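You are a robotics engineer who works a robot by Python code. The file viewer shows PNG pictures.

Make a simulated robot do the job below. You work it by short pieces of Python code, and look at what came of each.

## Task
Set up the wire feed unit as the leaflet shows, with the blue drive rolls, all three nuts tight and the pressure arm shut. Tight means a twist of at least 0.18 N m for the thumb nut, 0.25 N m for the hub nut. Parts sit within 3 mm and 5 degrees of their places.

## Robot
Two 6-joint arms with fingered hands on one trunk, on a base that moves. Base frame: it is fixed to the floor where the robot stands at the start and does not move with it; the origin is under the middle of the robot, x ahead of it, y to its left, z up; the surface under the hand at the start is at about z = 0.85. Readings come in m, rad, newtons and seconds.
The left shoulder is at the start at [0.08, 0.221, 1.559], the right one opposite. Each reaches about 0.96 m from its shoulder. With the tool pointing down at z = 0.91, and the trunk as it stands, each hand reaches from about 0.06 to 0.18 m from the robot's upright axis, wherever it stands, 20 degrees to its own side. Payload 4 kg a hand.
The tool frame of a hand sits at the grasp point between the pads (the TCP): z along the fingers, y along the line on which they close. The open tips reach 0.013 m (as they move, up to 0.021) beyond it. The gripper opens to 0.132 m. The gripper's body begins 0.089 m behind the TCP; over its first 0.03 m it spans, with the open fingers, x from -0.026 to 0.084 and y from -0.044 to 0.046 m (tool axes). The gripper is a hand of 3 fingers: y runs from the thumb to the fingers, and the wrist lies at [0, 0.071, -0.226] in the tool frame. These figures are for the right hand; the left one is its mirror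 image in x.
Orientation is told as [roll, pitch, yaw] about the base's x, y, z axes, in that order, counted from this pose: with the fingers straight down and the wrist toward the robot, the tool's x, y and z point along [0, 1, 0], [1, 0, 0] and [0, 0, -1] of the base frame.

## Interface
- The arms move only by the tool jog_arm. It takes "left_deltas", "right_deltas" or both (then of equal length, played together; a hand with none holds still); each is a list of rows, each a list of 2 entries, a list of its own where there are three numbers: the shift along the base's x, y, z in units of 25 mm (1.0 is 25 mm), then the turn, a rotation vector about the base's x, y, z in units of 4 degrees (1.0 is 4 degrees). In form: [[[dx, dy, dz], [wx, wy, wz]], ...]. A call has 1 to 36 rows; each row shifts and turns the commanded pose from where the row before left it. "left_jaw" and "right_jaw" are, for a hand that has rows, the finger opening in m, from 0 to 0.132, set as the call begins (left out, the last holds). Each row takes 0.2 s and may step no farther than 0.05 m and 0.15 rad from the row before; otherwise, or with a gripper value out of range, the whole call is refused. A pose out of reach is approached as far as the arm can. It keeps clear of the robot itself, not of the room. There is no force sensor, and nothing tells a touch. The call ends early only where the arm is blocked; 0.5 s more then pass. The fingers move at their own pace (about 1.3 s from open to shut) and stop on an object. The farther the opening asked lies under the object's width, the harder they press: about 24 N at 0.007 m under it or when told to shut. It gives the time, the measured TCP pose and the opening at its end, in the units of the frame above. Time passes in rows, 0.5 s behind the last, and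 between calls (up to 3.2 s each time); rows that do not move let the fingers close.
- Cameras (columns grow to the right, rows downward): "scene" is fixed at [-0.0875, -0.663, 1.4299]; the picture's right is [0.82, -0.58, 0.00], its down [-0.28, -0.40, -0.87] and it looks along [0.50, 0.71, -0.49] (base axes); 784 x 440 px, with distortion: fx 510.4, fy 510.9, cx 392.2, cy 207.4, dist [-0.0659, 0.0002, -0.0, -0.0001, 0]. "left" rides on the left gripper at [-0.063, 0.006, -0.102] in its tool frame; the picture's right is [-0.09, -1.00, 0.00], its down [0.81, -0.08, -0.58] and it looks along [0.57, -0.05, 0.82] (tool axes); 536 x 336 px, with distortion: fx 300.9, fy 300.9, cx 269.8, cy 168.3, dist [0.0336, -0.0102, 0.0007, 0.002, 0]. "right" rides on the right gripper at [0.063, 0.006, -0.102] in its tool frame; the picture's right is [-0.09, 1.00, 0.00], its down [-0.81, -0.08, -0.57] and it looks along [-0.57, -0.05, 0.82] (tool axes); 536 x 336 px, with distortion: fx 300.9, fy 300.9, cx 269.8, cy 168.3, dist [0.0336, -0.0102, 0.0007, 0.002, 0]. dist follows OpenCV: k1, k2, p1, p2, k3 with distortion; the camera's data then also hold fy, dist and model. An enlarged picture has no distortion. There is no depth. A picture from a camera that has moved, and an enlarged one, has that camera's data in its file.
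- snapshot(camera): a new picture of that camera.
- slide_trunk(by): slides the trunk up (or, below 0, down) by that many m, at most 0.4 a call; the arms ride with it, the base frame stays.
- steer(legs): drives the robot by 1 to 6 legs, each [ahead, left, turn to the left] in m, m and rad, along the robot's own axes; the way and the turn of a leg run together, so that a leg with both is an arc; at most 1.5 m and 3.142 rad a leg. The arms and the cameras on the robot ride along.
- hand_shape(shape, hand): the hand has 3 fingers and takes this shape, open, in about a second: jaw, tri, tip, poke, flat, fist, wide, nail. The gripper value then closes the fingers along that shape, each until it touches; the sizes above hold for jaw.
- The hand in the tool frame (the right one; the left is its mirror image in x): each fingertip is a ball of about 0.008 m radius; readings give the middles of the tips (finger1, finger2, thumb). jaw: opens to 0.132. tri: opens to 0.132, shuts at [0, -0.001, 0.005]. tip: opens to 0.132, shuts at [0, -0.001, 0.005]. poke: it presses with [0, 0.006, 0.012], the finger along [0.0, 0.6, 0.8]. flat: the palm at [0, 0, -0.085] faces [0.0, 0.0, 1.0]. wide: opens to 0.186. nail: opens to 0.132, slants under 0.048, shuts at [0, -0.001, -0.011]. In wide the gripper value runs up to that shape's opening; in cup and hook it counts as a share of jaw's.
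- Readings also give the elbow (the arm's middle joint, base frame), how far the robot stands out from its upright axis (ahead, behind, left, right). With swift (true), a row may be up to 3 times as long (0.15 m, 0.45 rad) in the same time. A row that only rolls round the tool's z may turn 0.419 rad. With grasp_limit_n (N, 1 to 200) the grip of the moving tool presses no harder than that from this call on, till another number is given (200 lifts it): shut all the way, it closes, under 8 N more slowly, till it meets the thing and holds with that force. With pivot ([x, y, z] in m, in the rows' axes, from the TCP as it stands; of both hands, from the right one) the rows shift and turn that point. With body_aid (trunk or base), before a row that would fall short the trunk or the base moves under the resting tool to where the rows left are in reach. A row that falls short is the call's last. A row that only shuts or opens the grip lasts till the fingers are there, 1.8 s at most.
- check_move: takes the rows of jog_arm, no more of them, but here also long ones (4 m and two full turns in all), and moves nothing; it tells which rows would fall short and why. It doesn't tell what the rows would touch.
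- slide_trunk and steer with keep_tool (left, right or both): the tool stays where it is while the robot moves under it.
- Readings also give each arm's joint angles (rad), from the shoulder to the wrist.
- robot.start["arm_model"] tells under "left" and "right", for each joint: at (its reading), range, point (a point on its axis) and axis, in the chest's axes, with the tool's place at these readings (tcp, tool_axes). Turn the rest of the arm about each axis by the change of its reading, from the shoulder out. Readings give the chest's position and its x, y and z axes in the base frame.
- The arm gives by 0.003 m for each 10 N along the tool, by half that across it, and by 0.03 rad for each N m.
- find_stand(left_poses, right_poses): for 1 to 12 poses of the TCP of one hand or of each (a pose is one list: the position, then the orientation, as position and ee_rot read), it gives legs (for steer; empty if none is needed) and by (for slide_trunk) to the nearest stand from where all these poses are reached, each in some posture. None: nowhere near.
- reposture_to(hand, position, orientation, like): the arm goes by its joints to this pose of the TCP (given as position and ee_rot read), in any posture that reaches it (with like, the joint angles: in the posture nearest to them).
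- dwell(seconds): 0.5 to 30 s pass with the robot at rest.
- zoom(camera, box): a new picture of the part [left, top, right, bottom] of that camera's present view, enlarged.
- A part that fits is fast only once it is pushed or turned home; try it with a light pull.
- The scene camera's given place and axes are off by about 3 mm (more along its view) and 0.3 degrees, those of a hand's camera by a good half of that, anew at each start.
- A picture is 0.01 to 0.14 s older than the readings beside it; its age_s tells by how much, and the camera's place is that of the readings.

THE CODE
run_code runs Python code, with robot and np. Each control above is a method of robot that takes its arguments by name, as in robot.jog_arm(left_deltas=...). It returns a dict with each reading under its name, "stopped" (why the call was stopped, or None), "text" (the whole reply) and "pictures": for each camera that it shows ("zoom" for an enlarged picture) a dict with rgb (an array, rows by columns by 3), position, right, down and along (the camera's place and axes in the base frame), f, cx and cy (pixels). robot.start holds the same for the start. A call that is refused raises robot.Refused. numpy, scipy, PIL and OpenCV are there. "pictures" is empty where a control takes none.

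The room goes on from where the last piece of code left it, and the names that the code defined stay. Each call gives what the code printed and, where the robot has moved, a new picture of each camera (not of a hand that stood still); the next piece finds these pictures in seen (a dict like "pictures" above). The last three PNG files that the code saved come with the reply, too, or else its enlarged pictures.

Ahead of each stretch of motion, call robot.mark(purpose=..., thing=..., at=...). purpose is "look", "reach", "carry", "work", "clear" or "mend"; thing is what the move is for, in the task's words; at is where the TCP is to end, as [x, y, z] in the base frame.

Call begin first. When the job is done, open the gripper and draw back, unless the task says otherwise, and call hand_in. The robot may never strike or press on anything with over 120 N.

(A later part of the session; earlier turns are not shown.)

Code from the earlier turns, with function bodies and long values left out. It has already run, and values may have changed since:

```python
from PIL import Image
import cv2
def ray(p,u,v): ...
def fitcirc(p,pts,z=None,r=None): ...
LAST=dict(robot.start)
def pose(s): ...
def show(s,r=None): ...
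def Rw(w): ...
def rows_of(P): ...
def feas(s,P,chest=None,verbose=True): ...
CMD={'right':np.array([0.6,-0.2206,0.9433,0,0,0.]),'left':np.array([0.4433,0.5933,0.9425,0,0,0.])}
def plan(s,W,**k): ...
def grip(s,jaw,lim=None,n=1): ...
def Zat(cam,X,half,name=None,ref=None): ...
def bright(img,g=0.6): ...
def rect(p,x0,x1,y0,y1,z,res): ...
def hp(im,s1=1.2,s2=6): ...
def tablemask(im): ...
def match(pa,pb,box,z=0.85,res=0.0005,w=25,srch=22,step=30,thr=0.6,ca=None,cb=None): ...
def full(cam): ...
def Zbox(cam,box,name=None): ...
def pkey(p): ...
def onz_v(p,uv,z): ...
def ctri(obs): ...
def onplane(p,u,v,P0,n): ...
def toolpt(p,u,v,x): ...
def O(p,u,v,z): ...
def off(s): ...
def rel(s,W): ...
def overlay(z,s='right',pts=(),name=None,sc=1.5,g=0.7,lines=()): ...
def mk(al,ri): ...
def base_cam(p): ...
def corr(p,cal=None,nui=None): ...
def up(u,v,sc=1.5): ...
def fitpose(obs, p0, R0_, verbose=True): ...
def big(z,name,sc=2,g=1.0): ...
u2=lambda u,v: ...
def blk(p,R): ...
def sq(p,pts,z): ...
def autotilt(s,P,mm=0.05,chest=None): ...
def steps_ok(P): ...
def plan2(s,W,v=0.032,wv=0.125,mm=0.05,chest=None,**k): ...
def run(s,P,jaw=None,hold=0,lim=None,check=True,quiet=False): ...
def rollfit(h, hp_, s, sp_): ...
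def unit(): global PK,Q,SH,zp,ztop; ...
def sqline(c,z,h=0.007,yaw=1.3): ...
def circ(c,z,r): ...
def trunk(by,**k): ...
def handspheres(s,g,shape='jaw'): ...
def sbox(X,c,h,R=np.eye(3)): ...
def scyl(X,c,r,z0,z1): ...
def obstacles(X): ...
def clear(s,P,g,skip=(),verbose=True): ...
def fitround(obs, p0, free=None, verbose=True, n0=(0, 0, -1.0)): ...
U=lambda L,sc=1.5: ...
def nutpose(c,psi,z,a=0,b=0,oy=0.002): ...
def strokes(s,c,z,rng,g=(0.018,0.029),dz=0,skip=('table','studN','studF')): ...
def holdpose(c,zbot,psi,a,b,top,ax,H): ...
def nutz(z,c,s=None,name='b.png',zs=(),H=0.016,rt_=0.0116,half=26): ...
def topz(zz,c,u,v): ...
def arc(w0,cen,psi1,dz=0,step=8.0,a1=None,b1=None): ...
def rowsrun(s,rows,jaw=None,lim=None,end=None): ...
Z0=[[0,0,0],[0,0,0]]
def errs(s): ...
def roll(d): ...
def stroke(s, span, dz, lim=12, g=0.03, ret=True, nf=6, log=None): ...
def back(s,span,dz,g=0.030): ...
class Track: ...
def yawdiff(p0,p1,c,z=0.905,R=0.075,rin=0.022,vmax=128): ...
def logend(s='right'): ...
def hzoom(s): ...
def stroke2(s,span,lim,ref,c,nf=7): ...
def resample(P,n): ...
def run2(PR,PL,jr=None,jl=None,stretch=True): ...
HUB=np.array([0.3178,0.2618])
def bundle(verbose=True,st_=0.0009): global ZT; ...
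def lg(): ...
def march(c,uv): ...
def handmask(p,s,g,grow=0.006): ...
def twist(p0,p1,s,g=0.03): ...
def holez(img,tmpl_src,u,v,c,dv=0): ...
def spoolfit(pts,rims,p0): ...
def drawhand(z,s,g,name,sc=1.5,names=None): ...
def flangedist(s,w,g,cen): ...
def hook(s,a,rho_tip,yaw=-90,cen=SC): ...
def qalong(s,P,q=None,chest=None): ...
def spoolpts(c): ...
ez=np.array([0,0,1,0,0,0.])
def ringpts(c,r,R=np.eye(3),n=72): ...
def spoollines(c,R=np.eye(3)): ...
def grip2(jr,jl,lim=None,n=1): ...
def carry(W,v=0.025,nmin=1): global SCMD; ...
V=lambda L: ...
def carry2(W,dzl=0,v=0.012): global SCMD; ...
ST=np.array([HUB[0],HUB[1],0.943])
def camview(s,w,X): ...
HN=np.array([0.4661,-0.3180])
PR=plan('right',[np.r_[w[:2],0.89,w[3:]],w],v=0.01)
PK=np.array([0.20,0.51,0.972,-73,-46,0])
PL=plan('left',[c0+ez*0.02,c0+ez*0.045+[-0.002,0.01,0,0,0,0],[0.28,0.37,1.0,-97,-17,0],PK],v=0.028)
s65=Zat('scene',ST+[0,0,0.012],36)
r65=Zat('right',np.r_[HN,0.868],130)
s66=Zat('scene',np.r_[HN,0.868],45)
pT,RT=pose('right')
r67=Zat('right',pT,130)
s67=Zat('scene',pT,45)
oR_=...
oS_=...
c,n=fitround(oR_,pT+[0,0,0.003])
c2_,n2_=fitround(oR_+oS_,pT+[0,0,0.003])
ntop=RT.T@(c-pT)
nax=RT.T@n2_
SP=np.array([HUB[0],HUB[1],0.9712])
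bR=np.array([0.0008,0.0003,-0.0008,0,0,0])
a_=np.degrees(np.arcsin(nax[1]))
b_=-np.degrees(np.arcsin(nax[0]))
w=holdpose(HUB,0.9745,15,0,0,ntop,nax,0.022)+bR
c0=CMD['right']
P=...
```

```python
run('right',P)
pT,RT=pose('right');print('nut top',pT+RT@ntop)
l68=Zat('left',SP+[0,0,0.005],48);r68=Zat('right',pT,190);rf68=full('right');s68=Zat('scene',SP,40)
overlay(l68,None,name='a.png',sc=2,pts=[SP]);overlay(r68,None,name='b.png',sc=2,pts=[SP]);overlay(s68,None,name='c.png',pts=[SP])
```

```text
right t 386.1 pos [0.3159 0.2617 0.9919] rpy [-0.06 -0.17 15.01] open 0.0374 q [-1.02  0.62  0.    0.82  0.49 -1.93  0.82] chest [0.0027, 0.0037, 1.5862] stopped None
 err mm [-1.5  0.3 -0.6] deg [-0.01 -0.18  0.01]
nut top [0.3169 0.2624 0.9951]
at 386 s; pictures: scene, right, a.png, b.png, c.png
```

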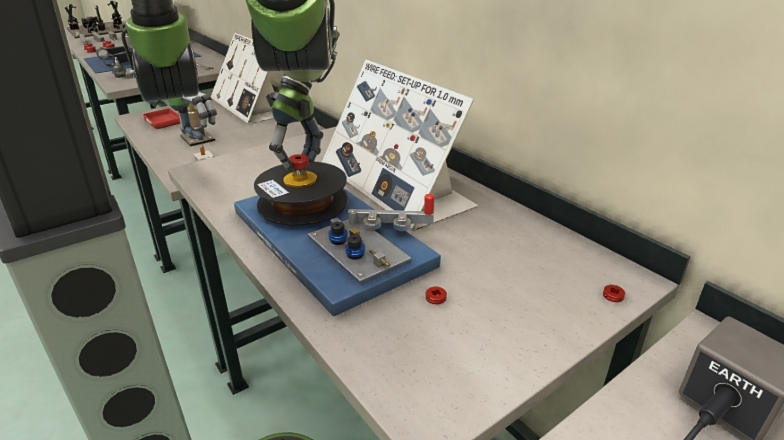

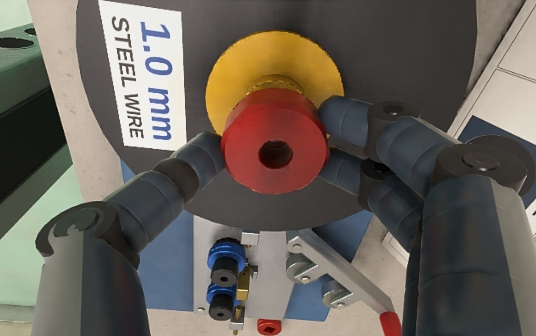

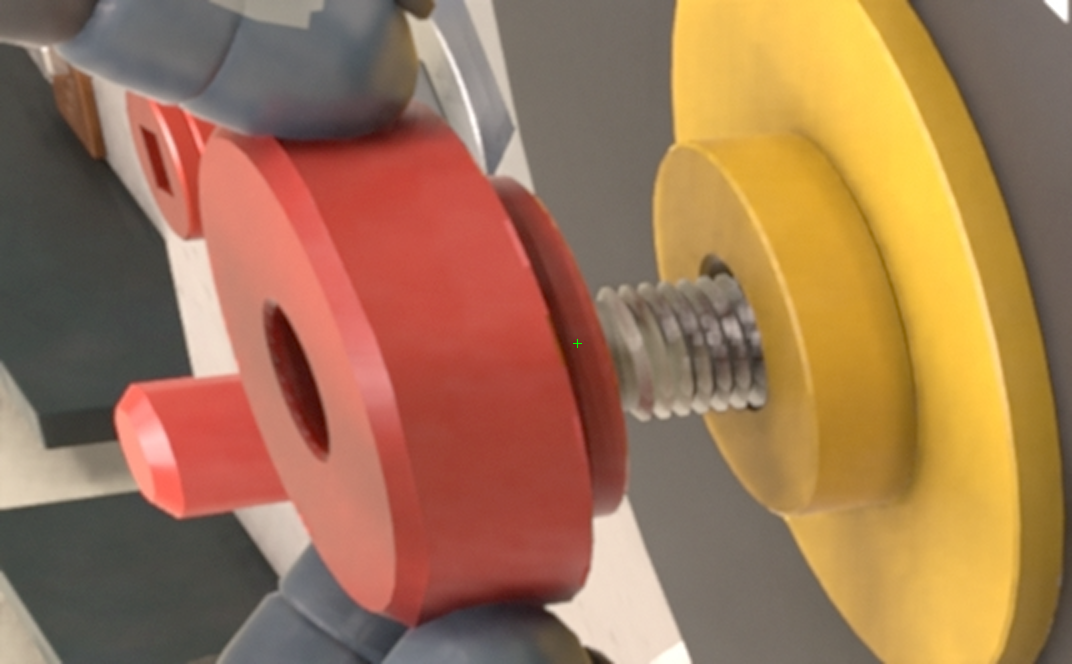

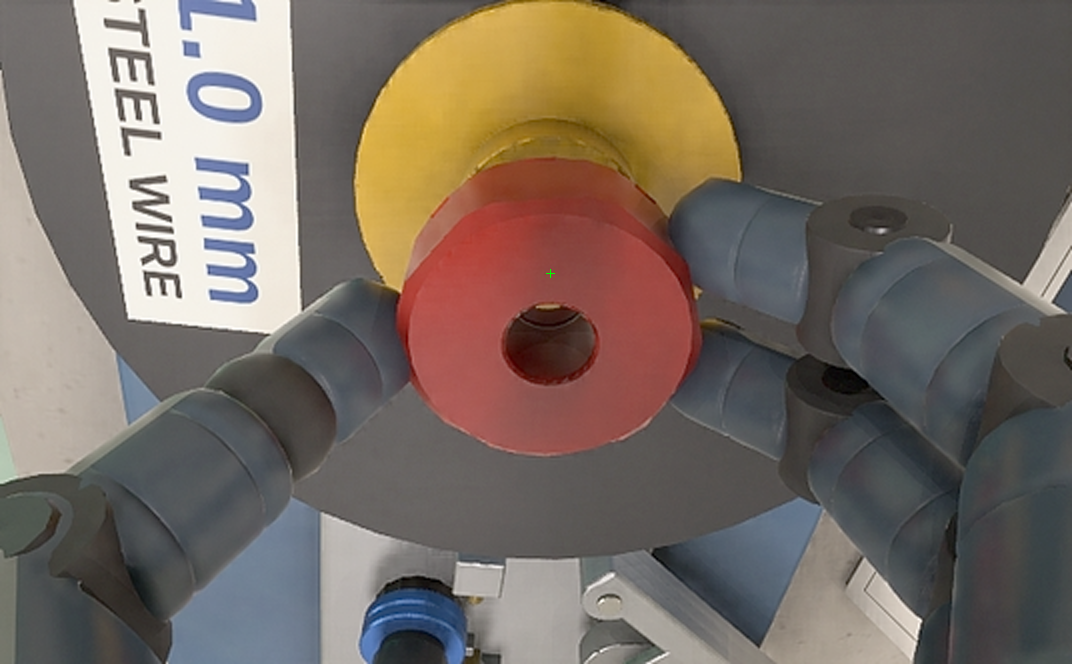

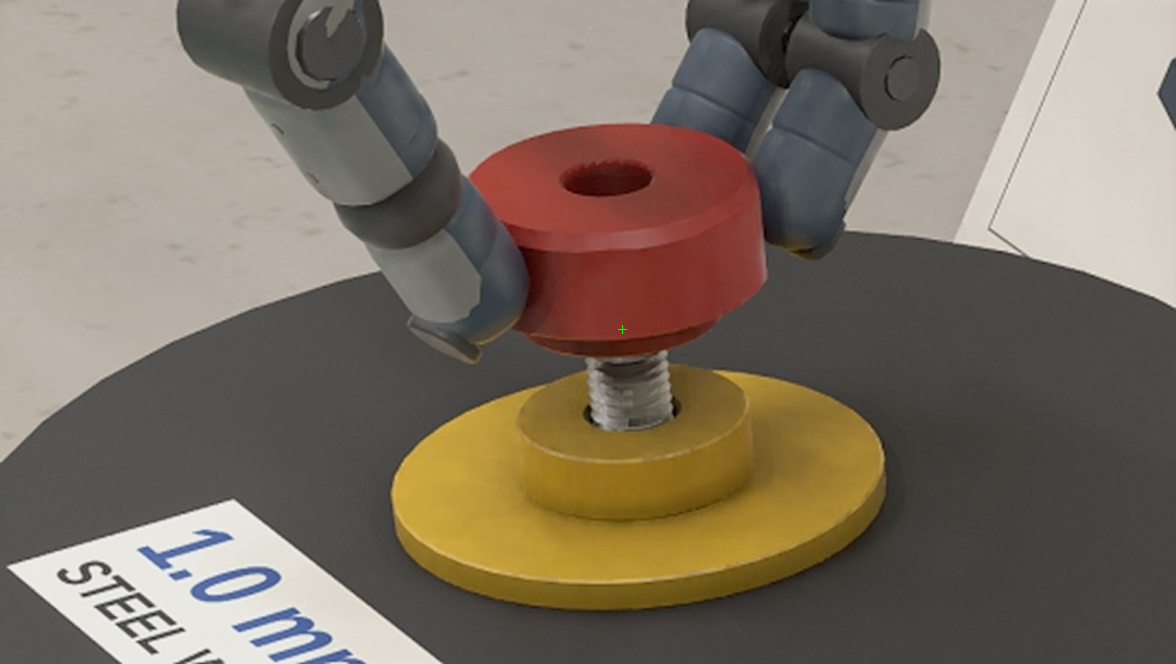

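```python
def lateral(p,uv_nut,uv_ref,zref,znut):
    # ray of the nut's top centre, after shifting the camera so that the reference point on the stud's axis falls on its ray
    c=corr(p);o,d=ray(c,*uv_ref);X=np.r_[HUB[:2],zref]-o;sh=X-d*(X@d);o2,d2=ray(c,*uv_nut);return o2+sh,d2,sh
rays=[lateral(s68,up(606.5,178.5),up(632,412),0.9573,0),lateral(l68,u2(296,381),u2(735,338),0.9573,0)]
# right camera: washer disc centre as the reference
cw,e=fitcirc(corr(r68),U([(383,284),(358,215),(360,140),(400,62),(470,12),(630,15),(700,70),(735,135),(741,175)],2),0.9473);print('disc in right cam',cw,e)
o,d=ray(corr(r68),*u2(551,343));rays.append((o+np.r_[HUB[:2]-cw[:2],0],d,0))
A=sum(np.eye(3)-np.outer(d,d) for o,d,_ in rays);b=sum((np.eye(3)-np.outer(d,d))@o for o,d,_ in rays);X=np.linalg.solve(A,b)
print('nut top',X,'off mm',(X[:2]-HUB[:2])*1000,[np.round(((X-o)-d*((X-o)@d))*1000,2) for o,d,_ in rays],[np.round(np.array(r[2])*1000,1) for r in rays])
overlay(l68,None,name='a.png',sc=2,lines=[circ(HUB,0.9573,0.017),circ(HUB,0.9573,0.006),circ(HUB,0.968,0.006),circ(HUB,X[2],0.02),circ(HUB,X[2],0.007),circ(HUB,X[2]-0.022,0.016)])
overlay(s68,None,name='c.png',lines=[circ(HUB,0.9573,0.017),circ(HUB,0.9573,0.006),circ(HUB,X[2],0.02),circ(HUB,X[2],0.007),circ(HUB,X[2]-0.022,0.016)])
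```

```text
disc in right cam [0.3171 0.2635 0.036 ] 0.00037631739210348264
nut top [0.3172 0.2616 0.995 ] off mm [-0.3902 -0.4379] [array([ 0.07, -0.03, -0.  ]), array([ 0.32,  0.24, -0.08]), array([-0.38, -0.21,  0.08])] [array([-0.2, -0.1, -0.3]), array([-1. , -0.7,  0.1]), np.int64(0)]
at 386 s; pictures: a.png, c.png
```

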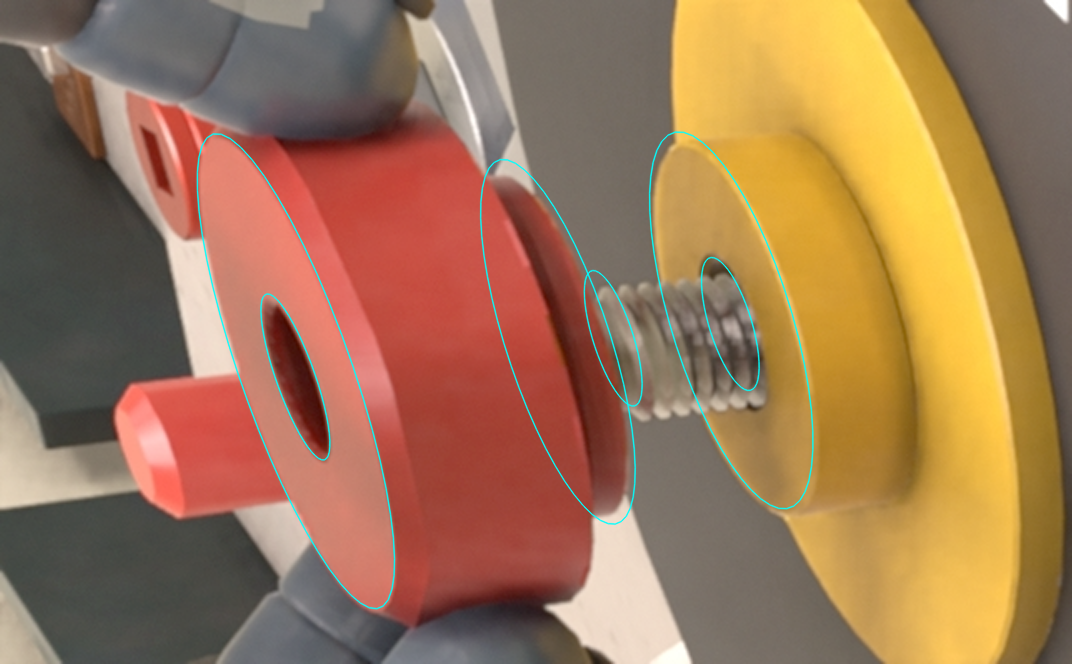

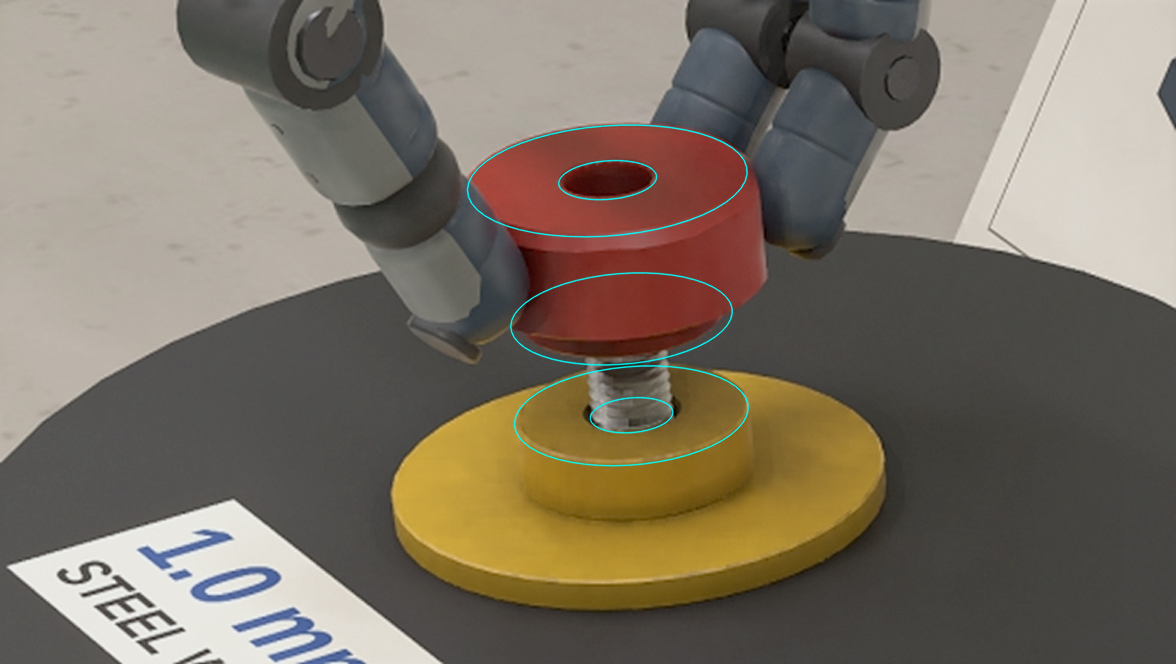

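```python
w0=CMD['right'].copy();d=np.array([0.0004,0.0006,0,0,0,0])
P=np.array([w0]+[w0+d-ez*k for k in (0.0012,0.003,0.005,0.007,0.0085)])
run('right',P);print(LAST['right_fingertips'])
def nutview(zs,tag=''):
    l=Zat('left',SP+[0,0,0.005],48);s=Zat('scene',SP,40)
    for z_,nm,sc in((l,'a.png',2),(s,'c.png',1.5)): overlay(z_,None,name=nm,sc=sc,lines=[circ(HUB,k,0.02) for k in zs])
    return l,s
l69,s69=nutview([0.9865]);r69=Zat('right',pose('right')[0],130);overlay(r69,None,name='b.png',sc=2)
```

```text
right t 387.4 pos [0.3171 0.2619 0.9852] rpy [ 0.06 -0.17 15.13] open 0.0374 q [-1.02  0.63  0.    0.77  0.49 -1.9   0.8 ] chest [0.0026, 0.0039, 1.5862] stopped None
 err mm [-0.7 -0.1  1.2] deg [ 0.1  -0.15  0.13]
[[0.0117, 0.0276, 0.0051], [-0.0126, 0.0254, 0.0049], [-0.0001, -0.0273, 0.0038]]
at 387 s; pictures: scene, right, a.png, c.png, b.png
```

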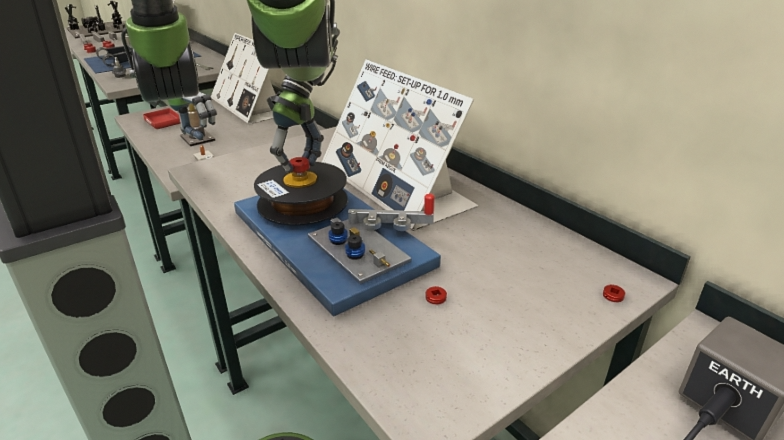

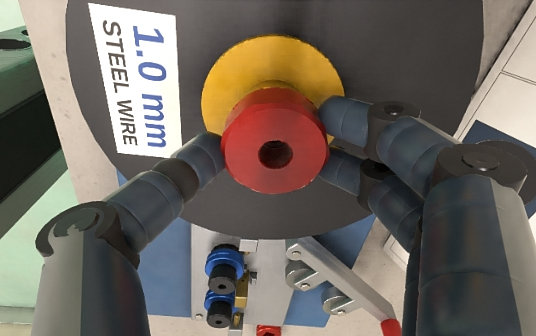

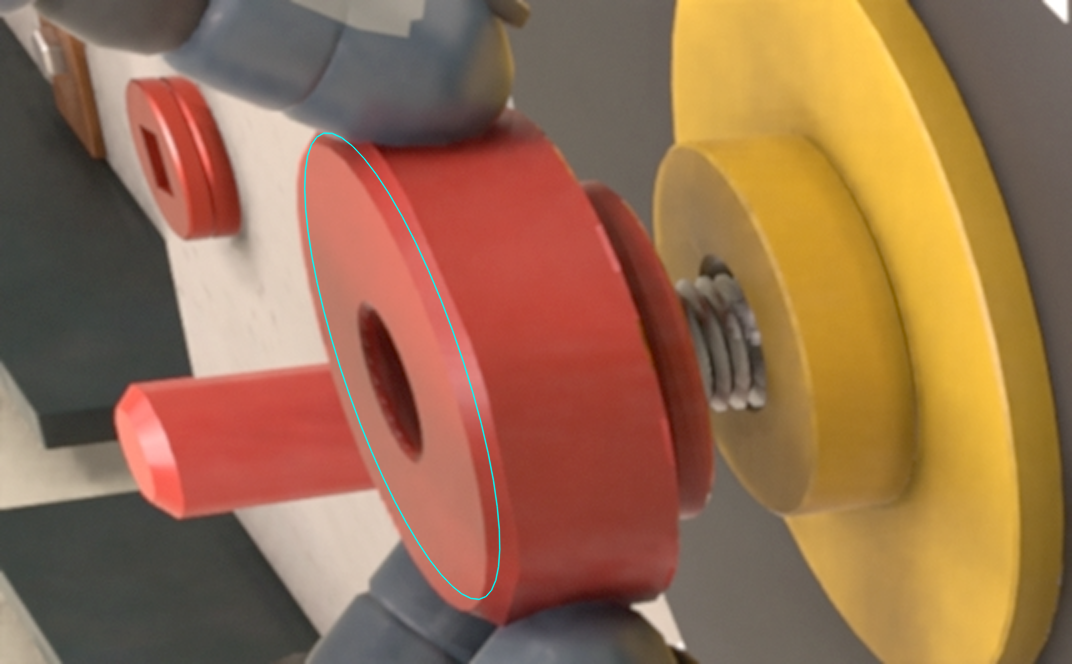

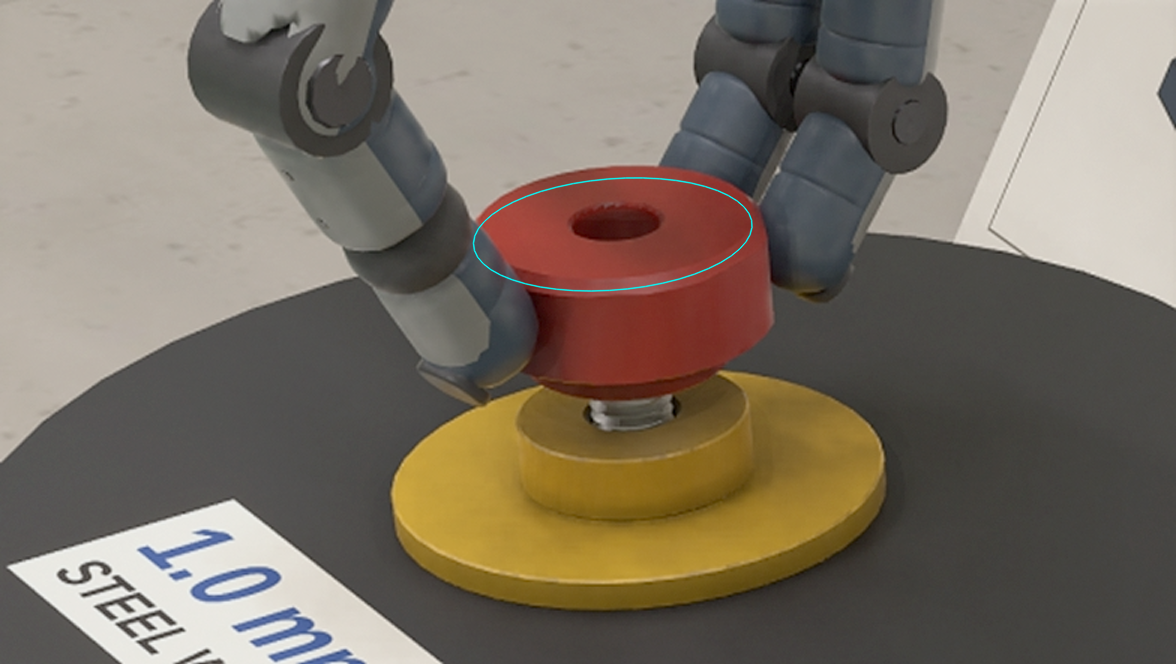

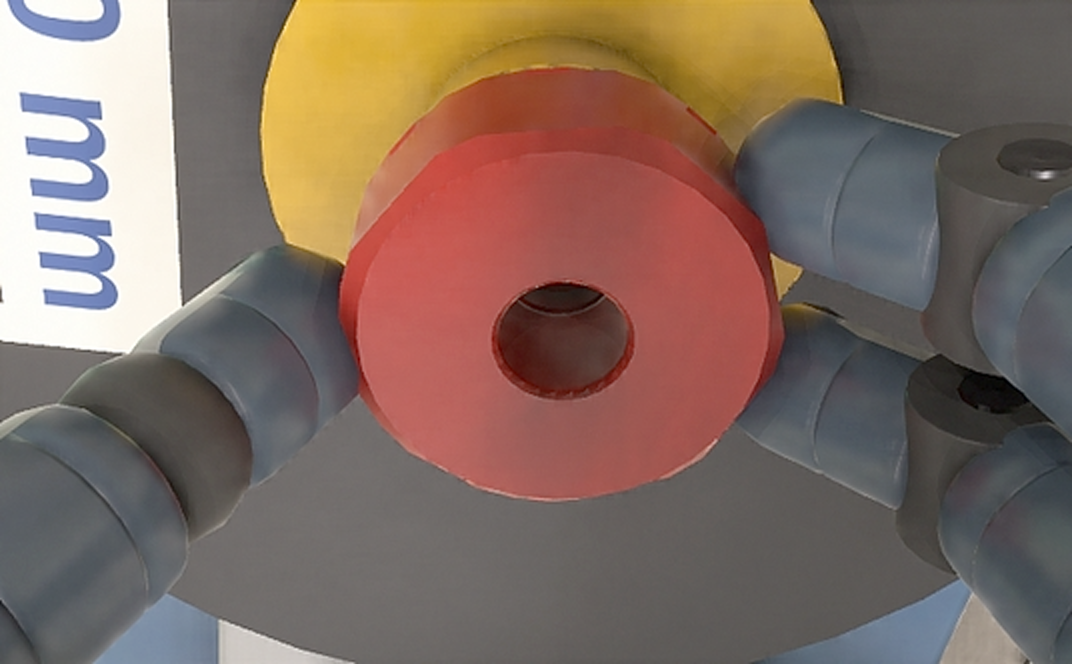

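```python
w0=CMD['right'].copy();CEN=w0[:2]+(Rw(w0)@[0.0002,0.001,0])[:2];print(CEN)
P=arc(w0,CEN,-95,dz=-0.0012)
robot.mark(purpose='work',thing='hub nut',at=[float(x) for x in P[-1][:3]])
run('right',P);print(LAST['right_fingertips'])
l70,s70=nutview([0.9876]);r70=Zat('right',pose('right')[0],130);overlay(r70,None,name='b.png',sc=2)
```

```text
[0.3187 0.2625]
right t 391.0 pos [0.3175 0.2643 0.9847] rpy [  0.    -0.06 -95.05] open 0.0365 q [-1.06  0.24  0.    1.37  0.32 -0.99  2.63] chest [0.0023, 0.0037, 1.5862] stopped None
 err mm [-1.1  0.8  1.9] deg [-0.06  0.01 -0.05]
[[0.012, 0.0263, 0.0049], [-0.0112, 0.0252, 0.0051], [0.0, -0.0277, 0.0039]]
at 391 s; pictures: scene, right, a.png, c.png, b.png
```

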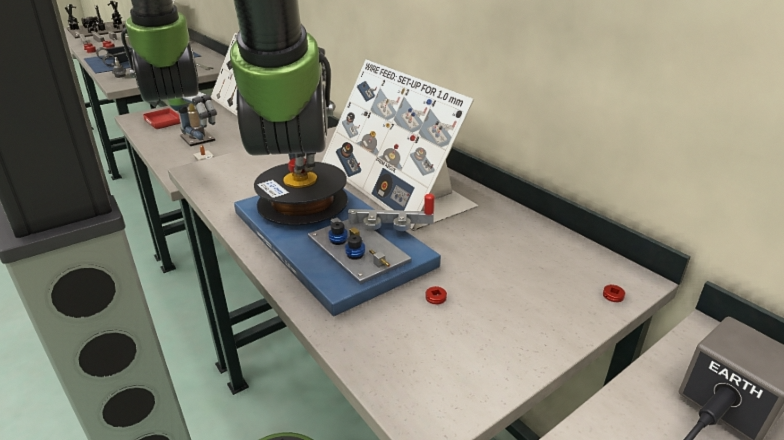

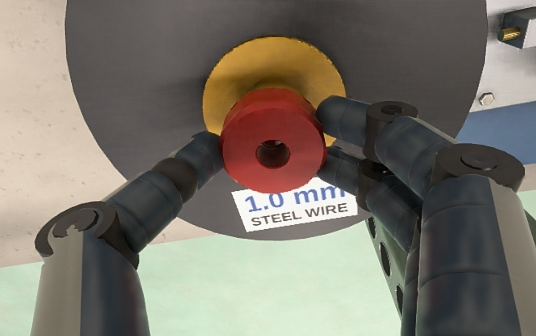

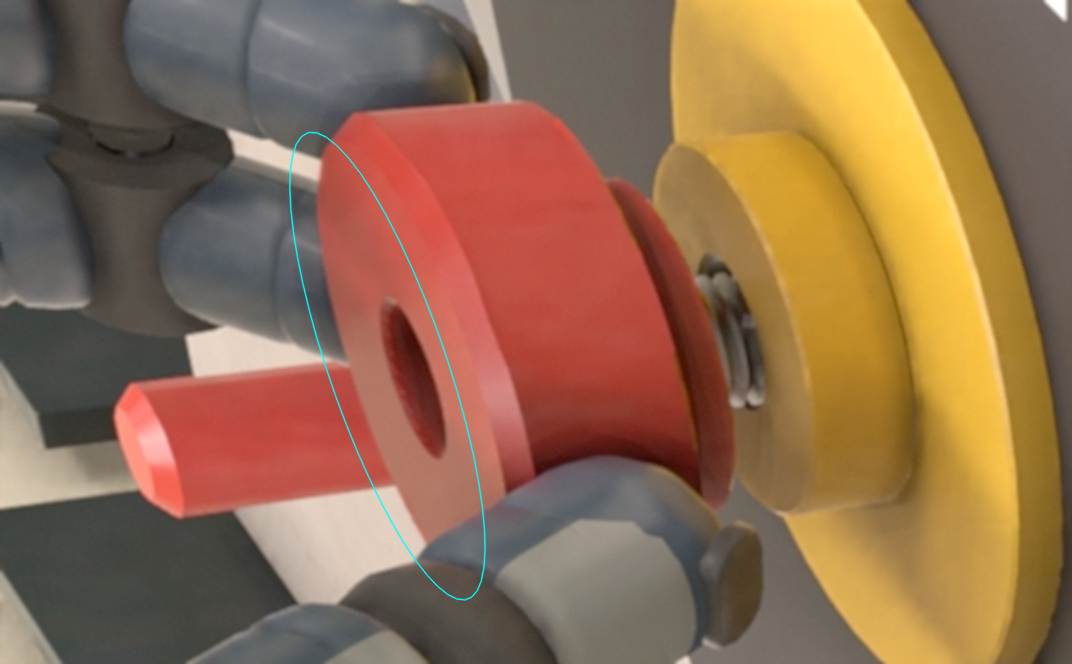

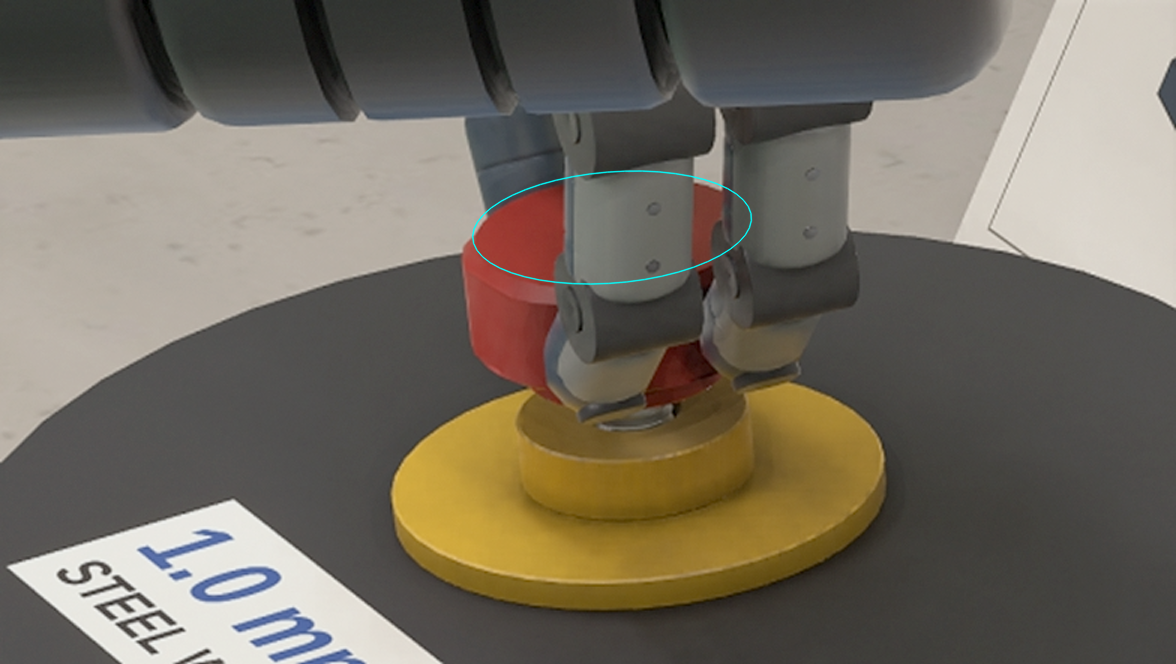

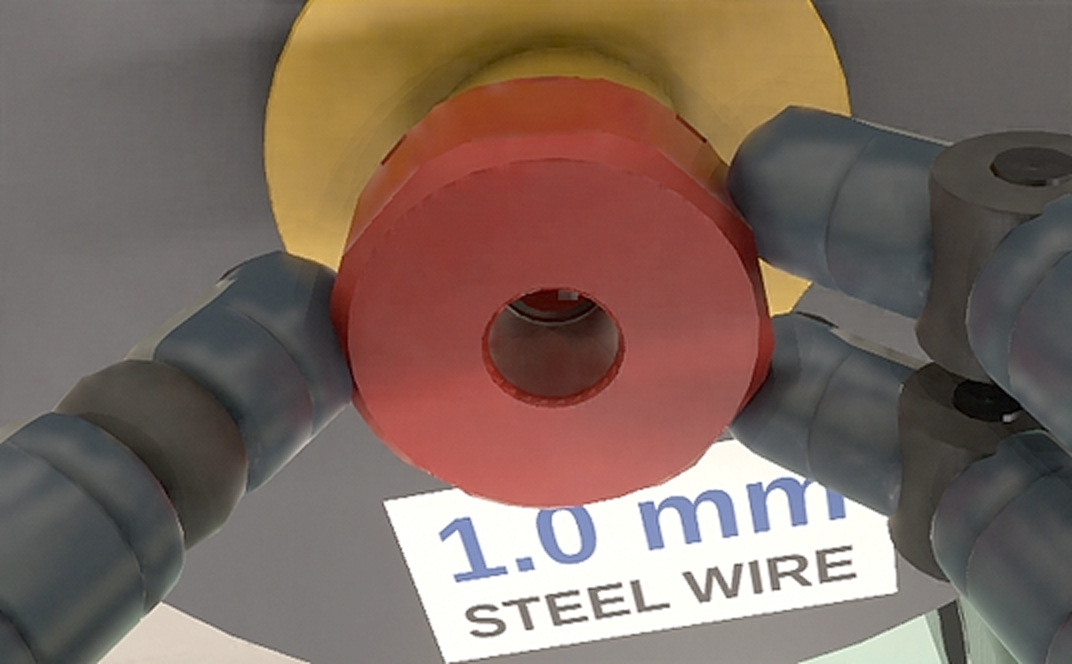

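```python
def longback(span,dz,g=0.058,dxy=(0,0)):
    e=CMD['right'].copy();e[3]+=span;e[2]+=dz;e[:2]+=dxy
    n=int(np.ceil((span-18)/22))
    rows=[Z0,roll(11)]+[roll((span-18)/n)]*n+[[[dxy[0]/0.025,dxy[1]/0.025,dz/0.025],[0,0,7/4]]]
    c=robot.check_move(right_deltas=rows)['text']
    if 'every row is in reach' not in c: print(c);raise Exception('reach')
    rowsrun('right',rows,jaw=g,end=e)
def longstroke(span,dz,lim,step=18):
    e=CMD['right'].copy();e[3]-=span;e[2]+=dz
    n=int(np.ceil((span-16)/step))
    rows=[Z0,[[0,0,dz/0.025],[0,0,-7/4]]]+[roll(-(span-16)/n)]*n+[roll(-9)]
    c=robot.check_move(right_deltas=rows)['text']
    if 'every row is in reach' not in c: print(c);raise Exception('reach')
    rowsrun('right',rows,jaw=0.0,lim=lim,end=e)
print(CMD['right'])
longback(305,0.0,dxy=CEN-CMD['right'][:2]+[0.0002,-0.0003]);show('right');print(errs('right'))
l71,s71=nutview([0.9858]);r71=Zat('right',pose('right')[0],130);overlay(r71,'right',name='b.png',sc=2)
```

```text
[  0.3186   0.2635   0.9828 -95.       0.       0.    ]
right t 395.9 pos [0.3192 0.2619 0.9839] rpy [   0.      0.   -150.06] open 0.0574 q [-1.19  0.27  0.    1.34 -0.47 -1.07 -2.36] chest [0.0018, 0.0027, 1.5872] stopped None
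(array([ 0.3, -0.3,  1.1]), array([ 0.  ,  0.  , -0.06]))
at 396 s; pictures: scene, right, a.png, c.png, b.png
```

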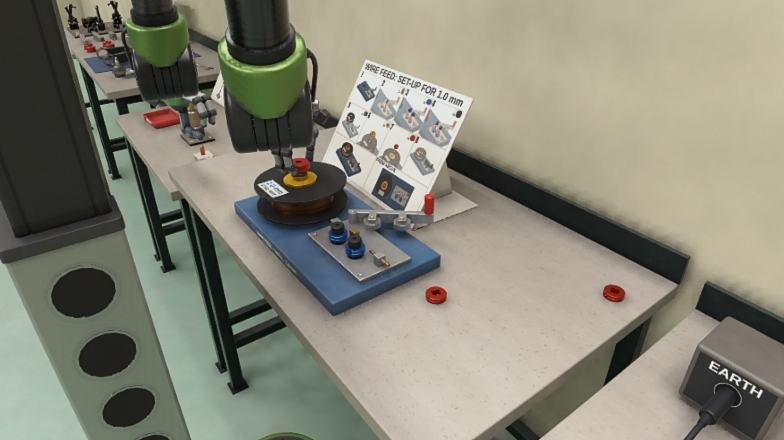

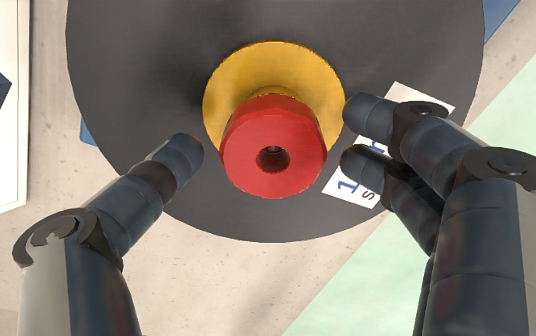

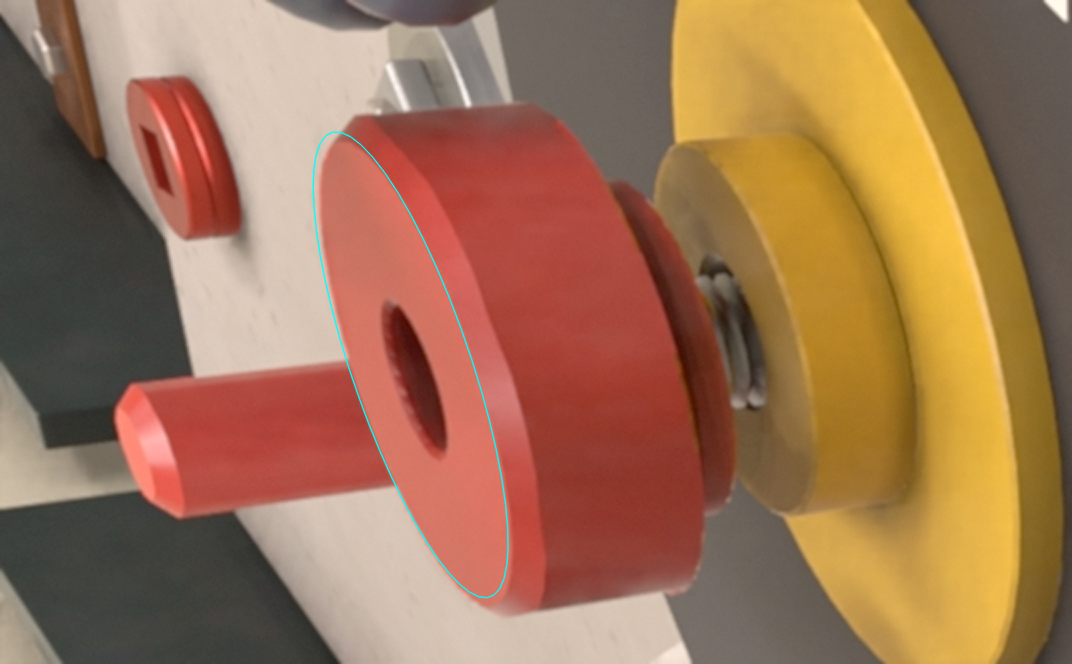

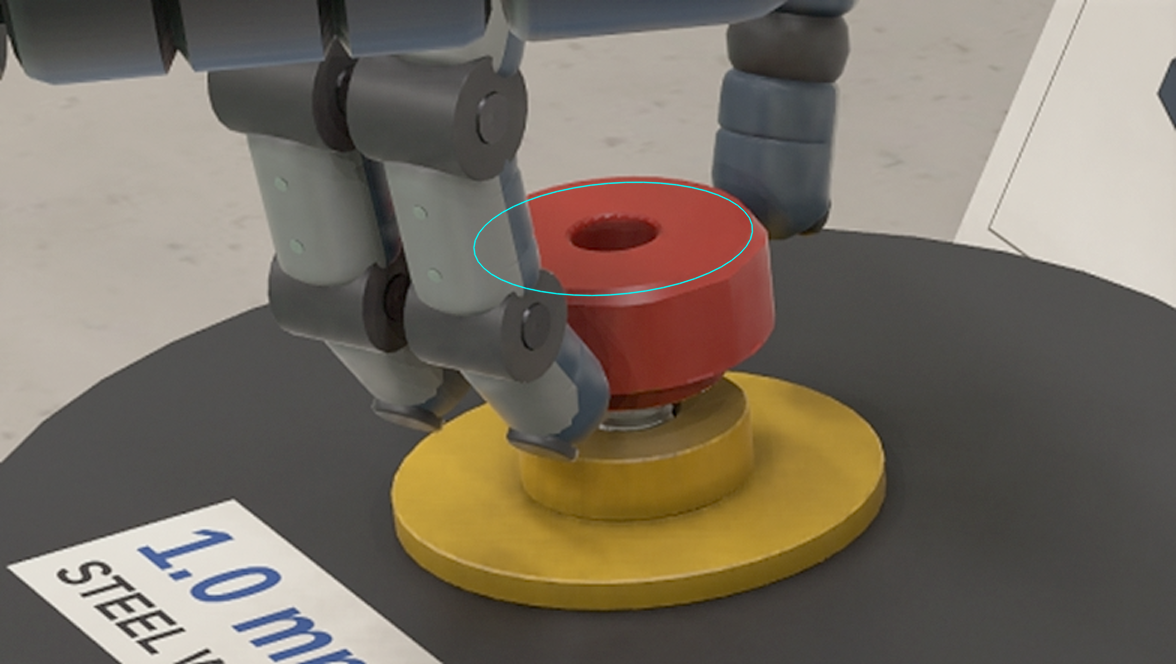

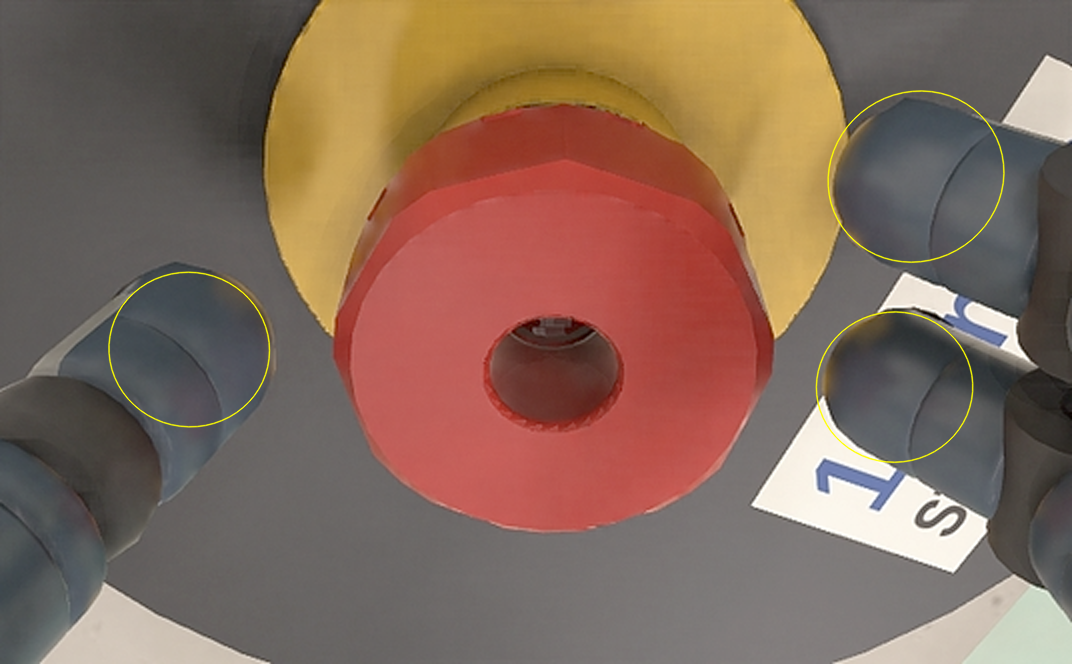

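```python
def longstroke(span,dz,lim,step=18,dxy=(0,0)):
    e=CMD['right'].copy();e[3]-=span;e[2]+=dz;e[:2]+=dxy
    n=int(np.ceil((span-16)/step))
    rows=([[[dxy[0]/0.025,dxy[1]/0.025,0],[0,0,0]]] if np.any(dxy) else [])+[Z0,[[0,0,dz/0.025],[0,0,-7/4]]]+[roll(-(span-16)/n)]*n+[roll(-9)]
    c=robot.check_move(right_deltas=rows)['text']
    if 'every row is in reach' not in c: print(c);raise Exception('reach')
    rowsrun('right',rows,jaw=0.0,lim=lim,end=e)
longstroke(305,-0.0012,10,dxy=np.array([0.3183,0.2627])-CMD['right'][:2]);show('right');print(errs('right'),LAST['right_fingertips'])
l72,s72=nutview([0.9843]);r72=Zat('right',pose('right')[0],130);overlay(r72,'right',name='b.png',sc=2)
```

```text
right t 401.8 pos [0.3182 0.262  0.9809] rpy [ -0.8    0.06 -95.28] open 0.0364 q [-1.06  0.25  0.    1.37  0.33 -0.99  2.63] chest [0.0035, 0.0049, 1.5873] stopped None
(array([-0.1, -0.7, -0.7]), array([ 0.13,  0.79, -0.28])) [[0.0121, 0.0243, 0.0053], [-0.0126, 0.0236, 0.0046], [0.0005, -0.0281, 0.0043]]
at 402 s; pictures: scene, right, a.png, c.png, b.png
```

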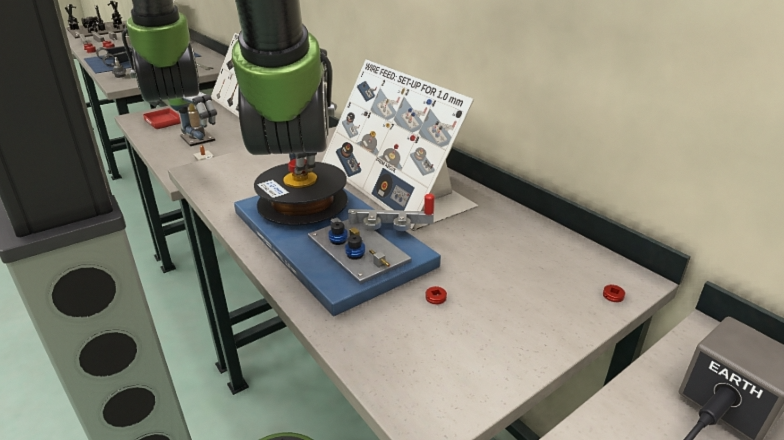

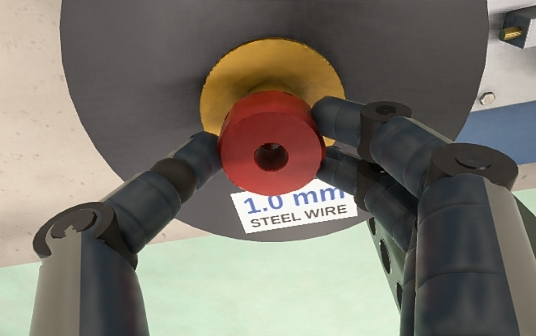

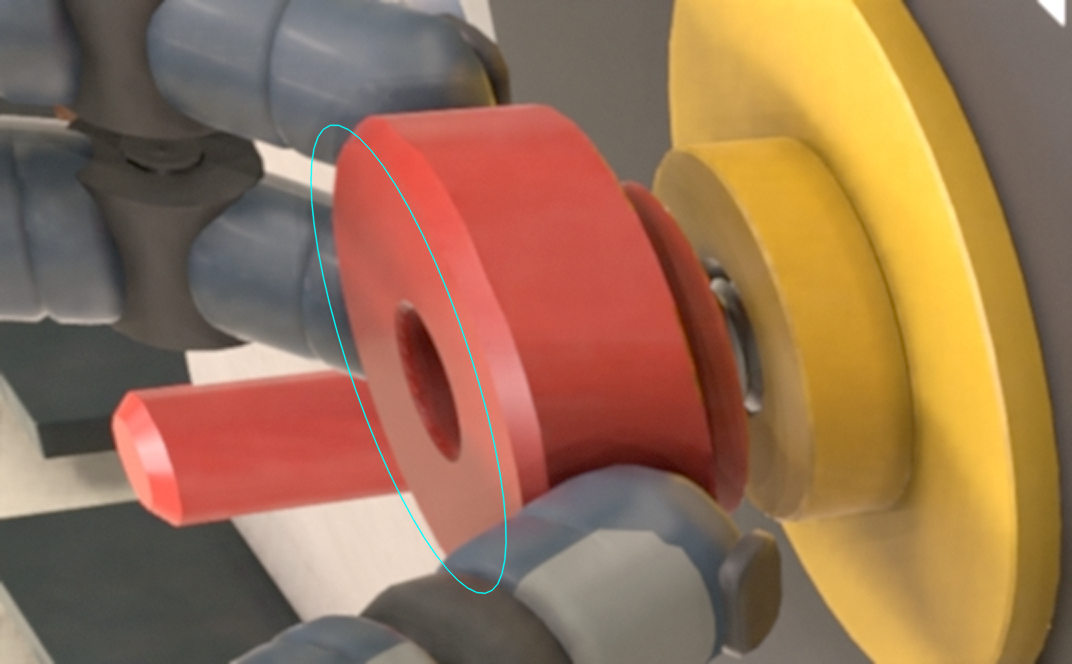

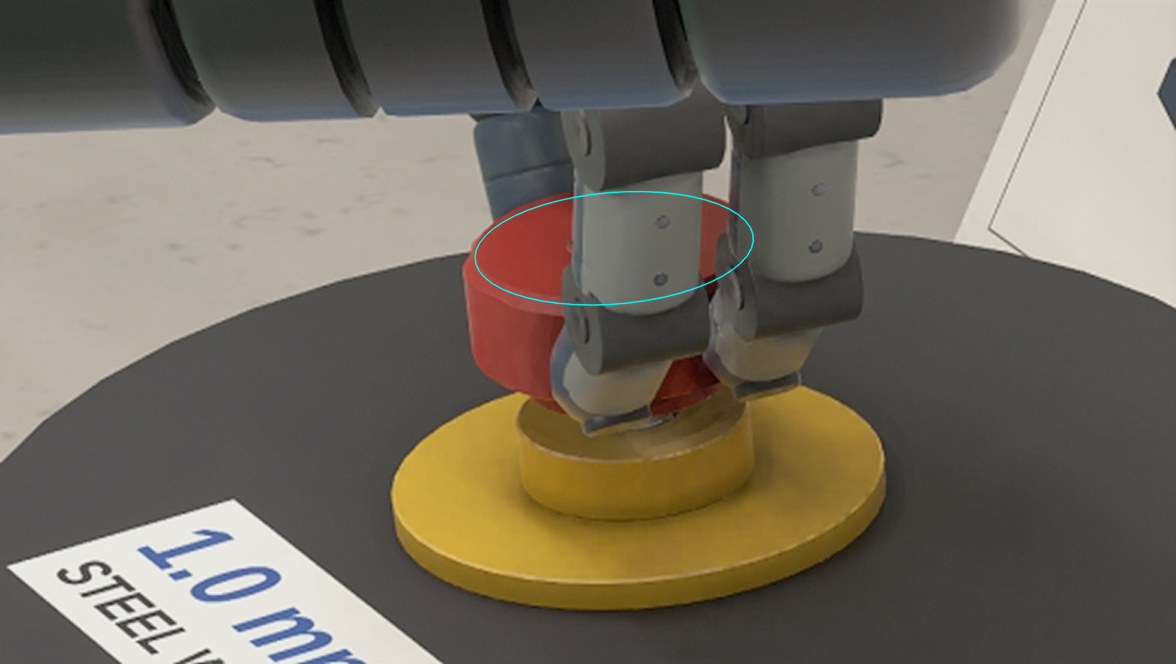

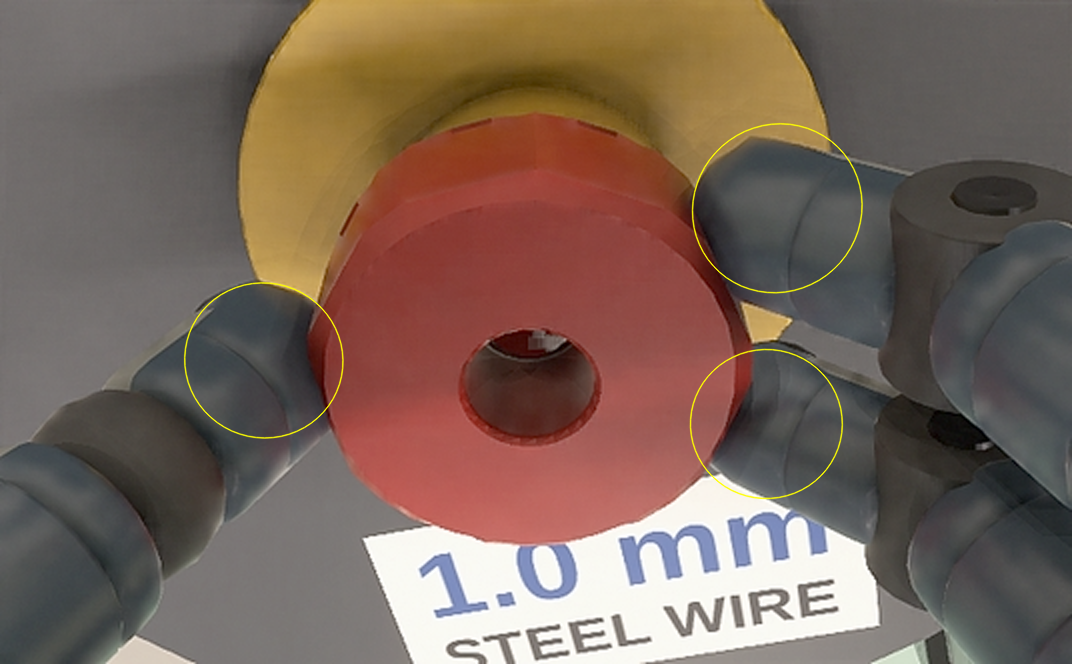

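```python
def gapimg(ls,name='a.png'):
    ims=[cv2.resize(bright(l['rgb'],0.7),None,fx=2,fy=2,interpolation=cv2.INTER_CUBIC)[80:640,300:940] for l in ls]
    Image.fromarray(np.hstack(ims)).save(name)
def nutgap(l):
    im=l['rgb'].astype(float);red=(im[...,0]>1.9*im[...,1])&(im[...,0]>60);yel=(im[...,1]>1.5*im[...,2])&(im[...,0]<1.6*im[...,1])&(im[...,0]>120)
    out=[]
    for v in range(150,200,10):
        out.append(np.nonzero(yel[v])[0].max()-np.nonzero(red[v,:440])[0].max())
    return np.mean(out)*2/10.6
LG=[l70,l71,l72]
for k in range(2):
    longback(305,-0.0006);longstroke(305,-0.0009,10)
    print(errs('right'),LAST['right_opening']);LG.append(Zat('left',SP+[0,0,0.005],48))
print([round(nutgap(l),2) for l in LG]);gapimg(LG[-2:]);show('right')
r73=Zat('right',pose('right')[0],130);overlay(r73,'right',name='b.png',sc=2)
```

```text
(array([-0.4, -0.7,  0.2]), array([ 0.04,  0.46, -0.05])) 0.0374
(array([-0.3, -0.5,  0.1]), array([ 0.12,  0.68, -0.23])) 0.037
[np.float64(30.26), np.float64(29.02), np.float64(28.79), np.float64(27.21), np.float64(25.43)]
right t 422.9 pos [0.318  0.2622 0.9787] rpy [ -0.69   0.06 -95.23] open 0.037 q [-1.06  0.24  0.    1.36  0.34 -0.98  2.62] chest [0.0031, 0.0033, 1.5871] stopped None
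at 423 s; pictures: scene, right, a.png, b.png
```

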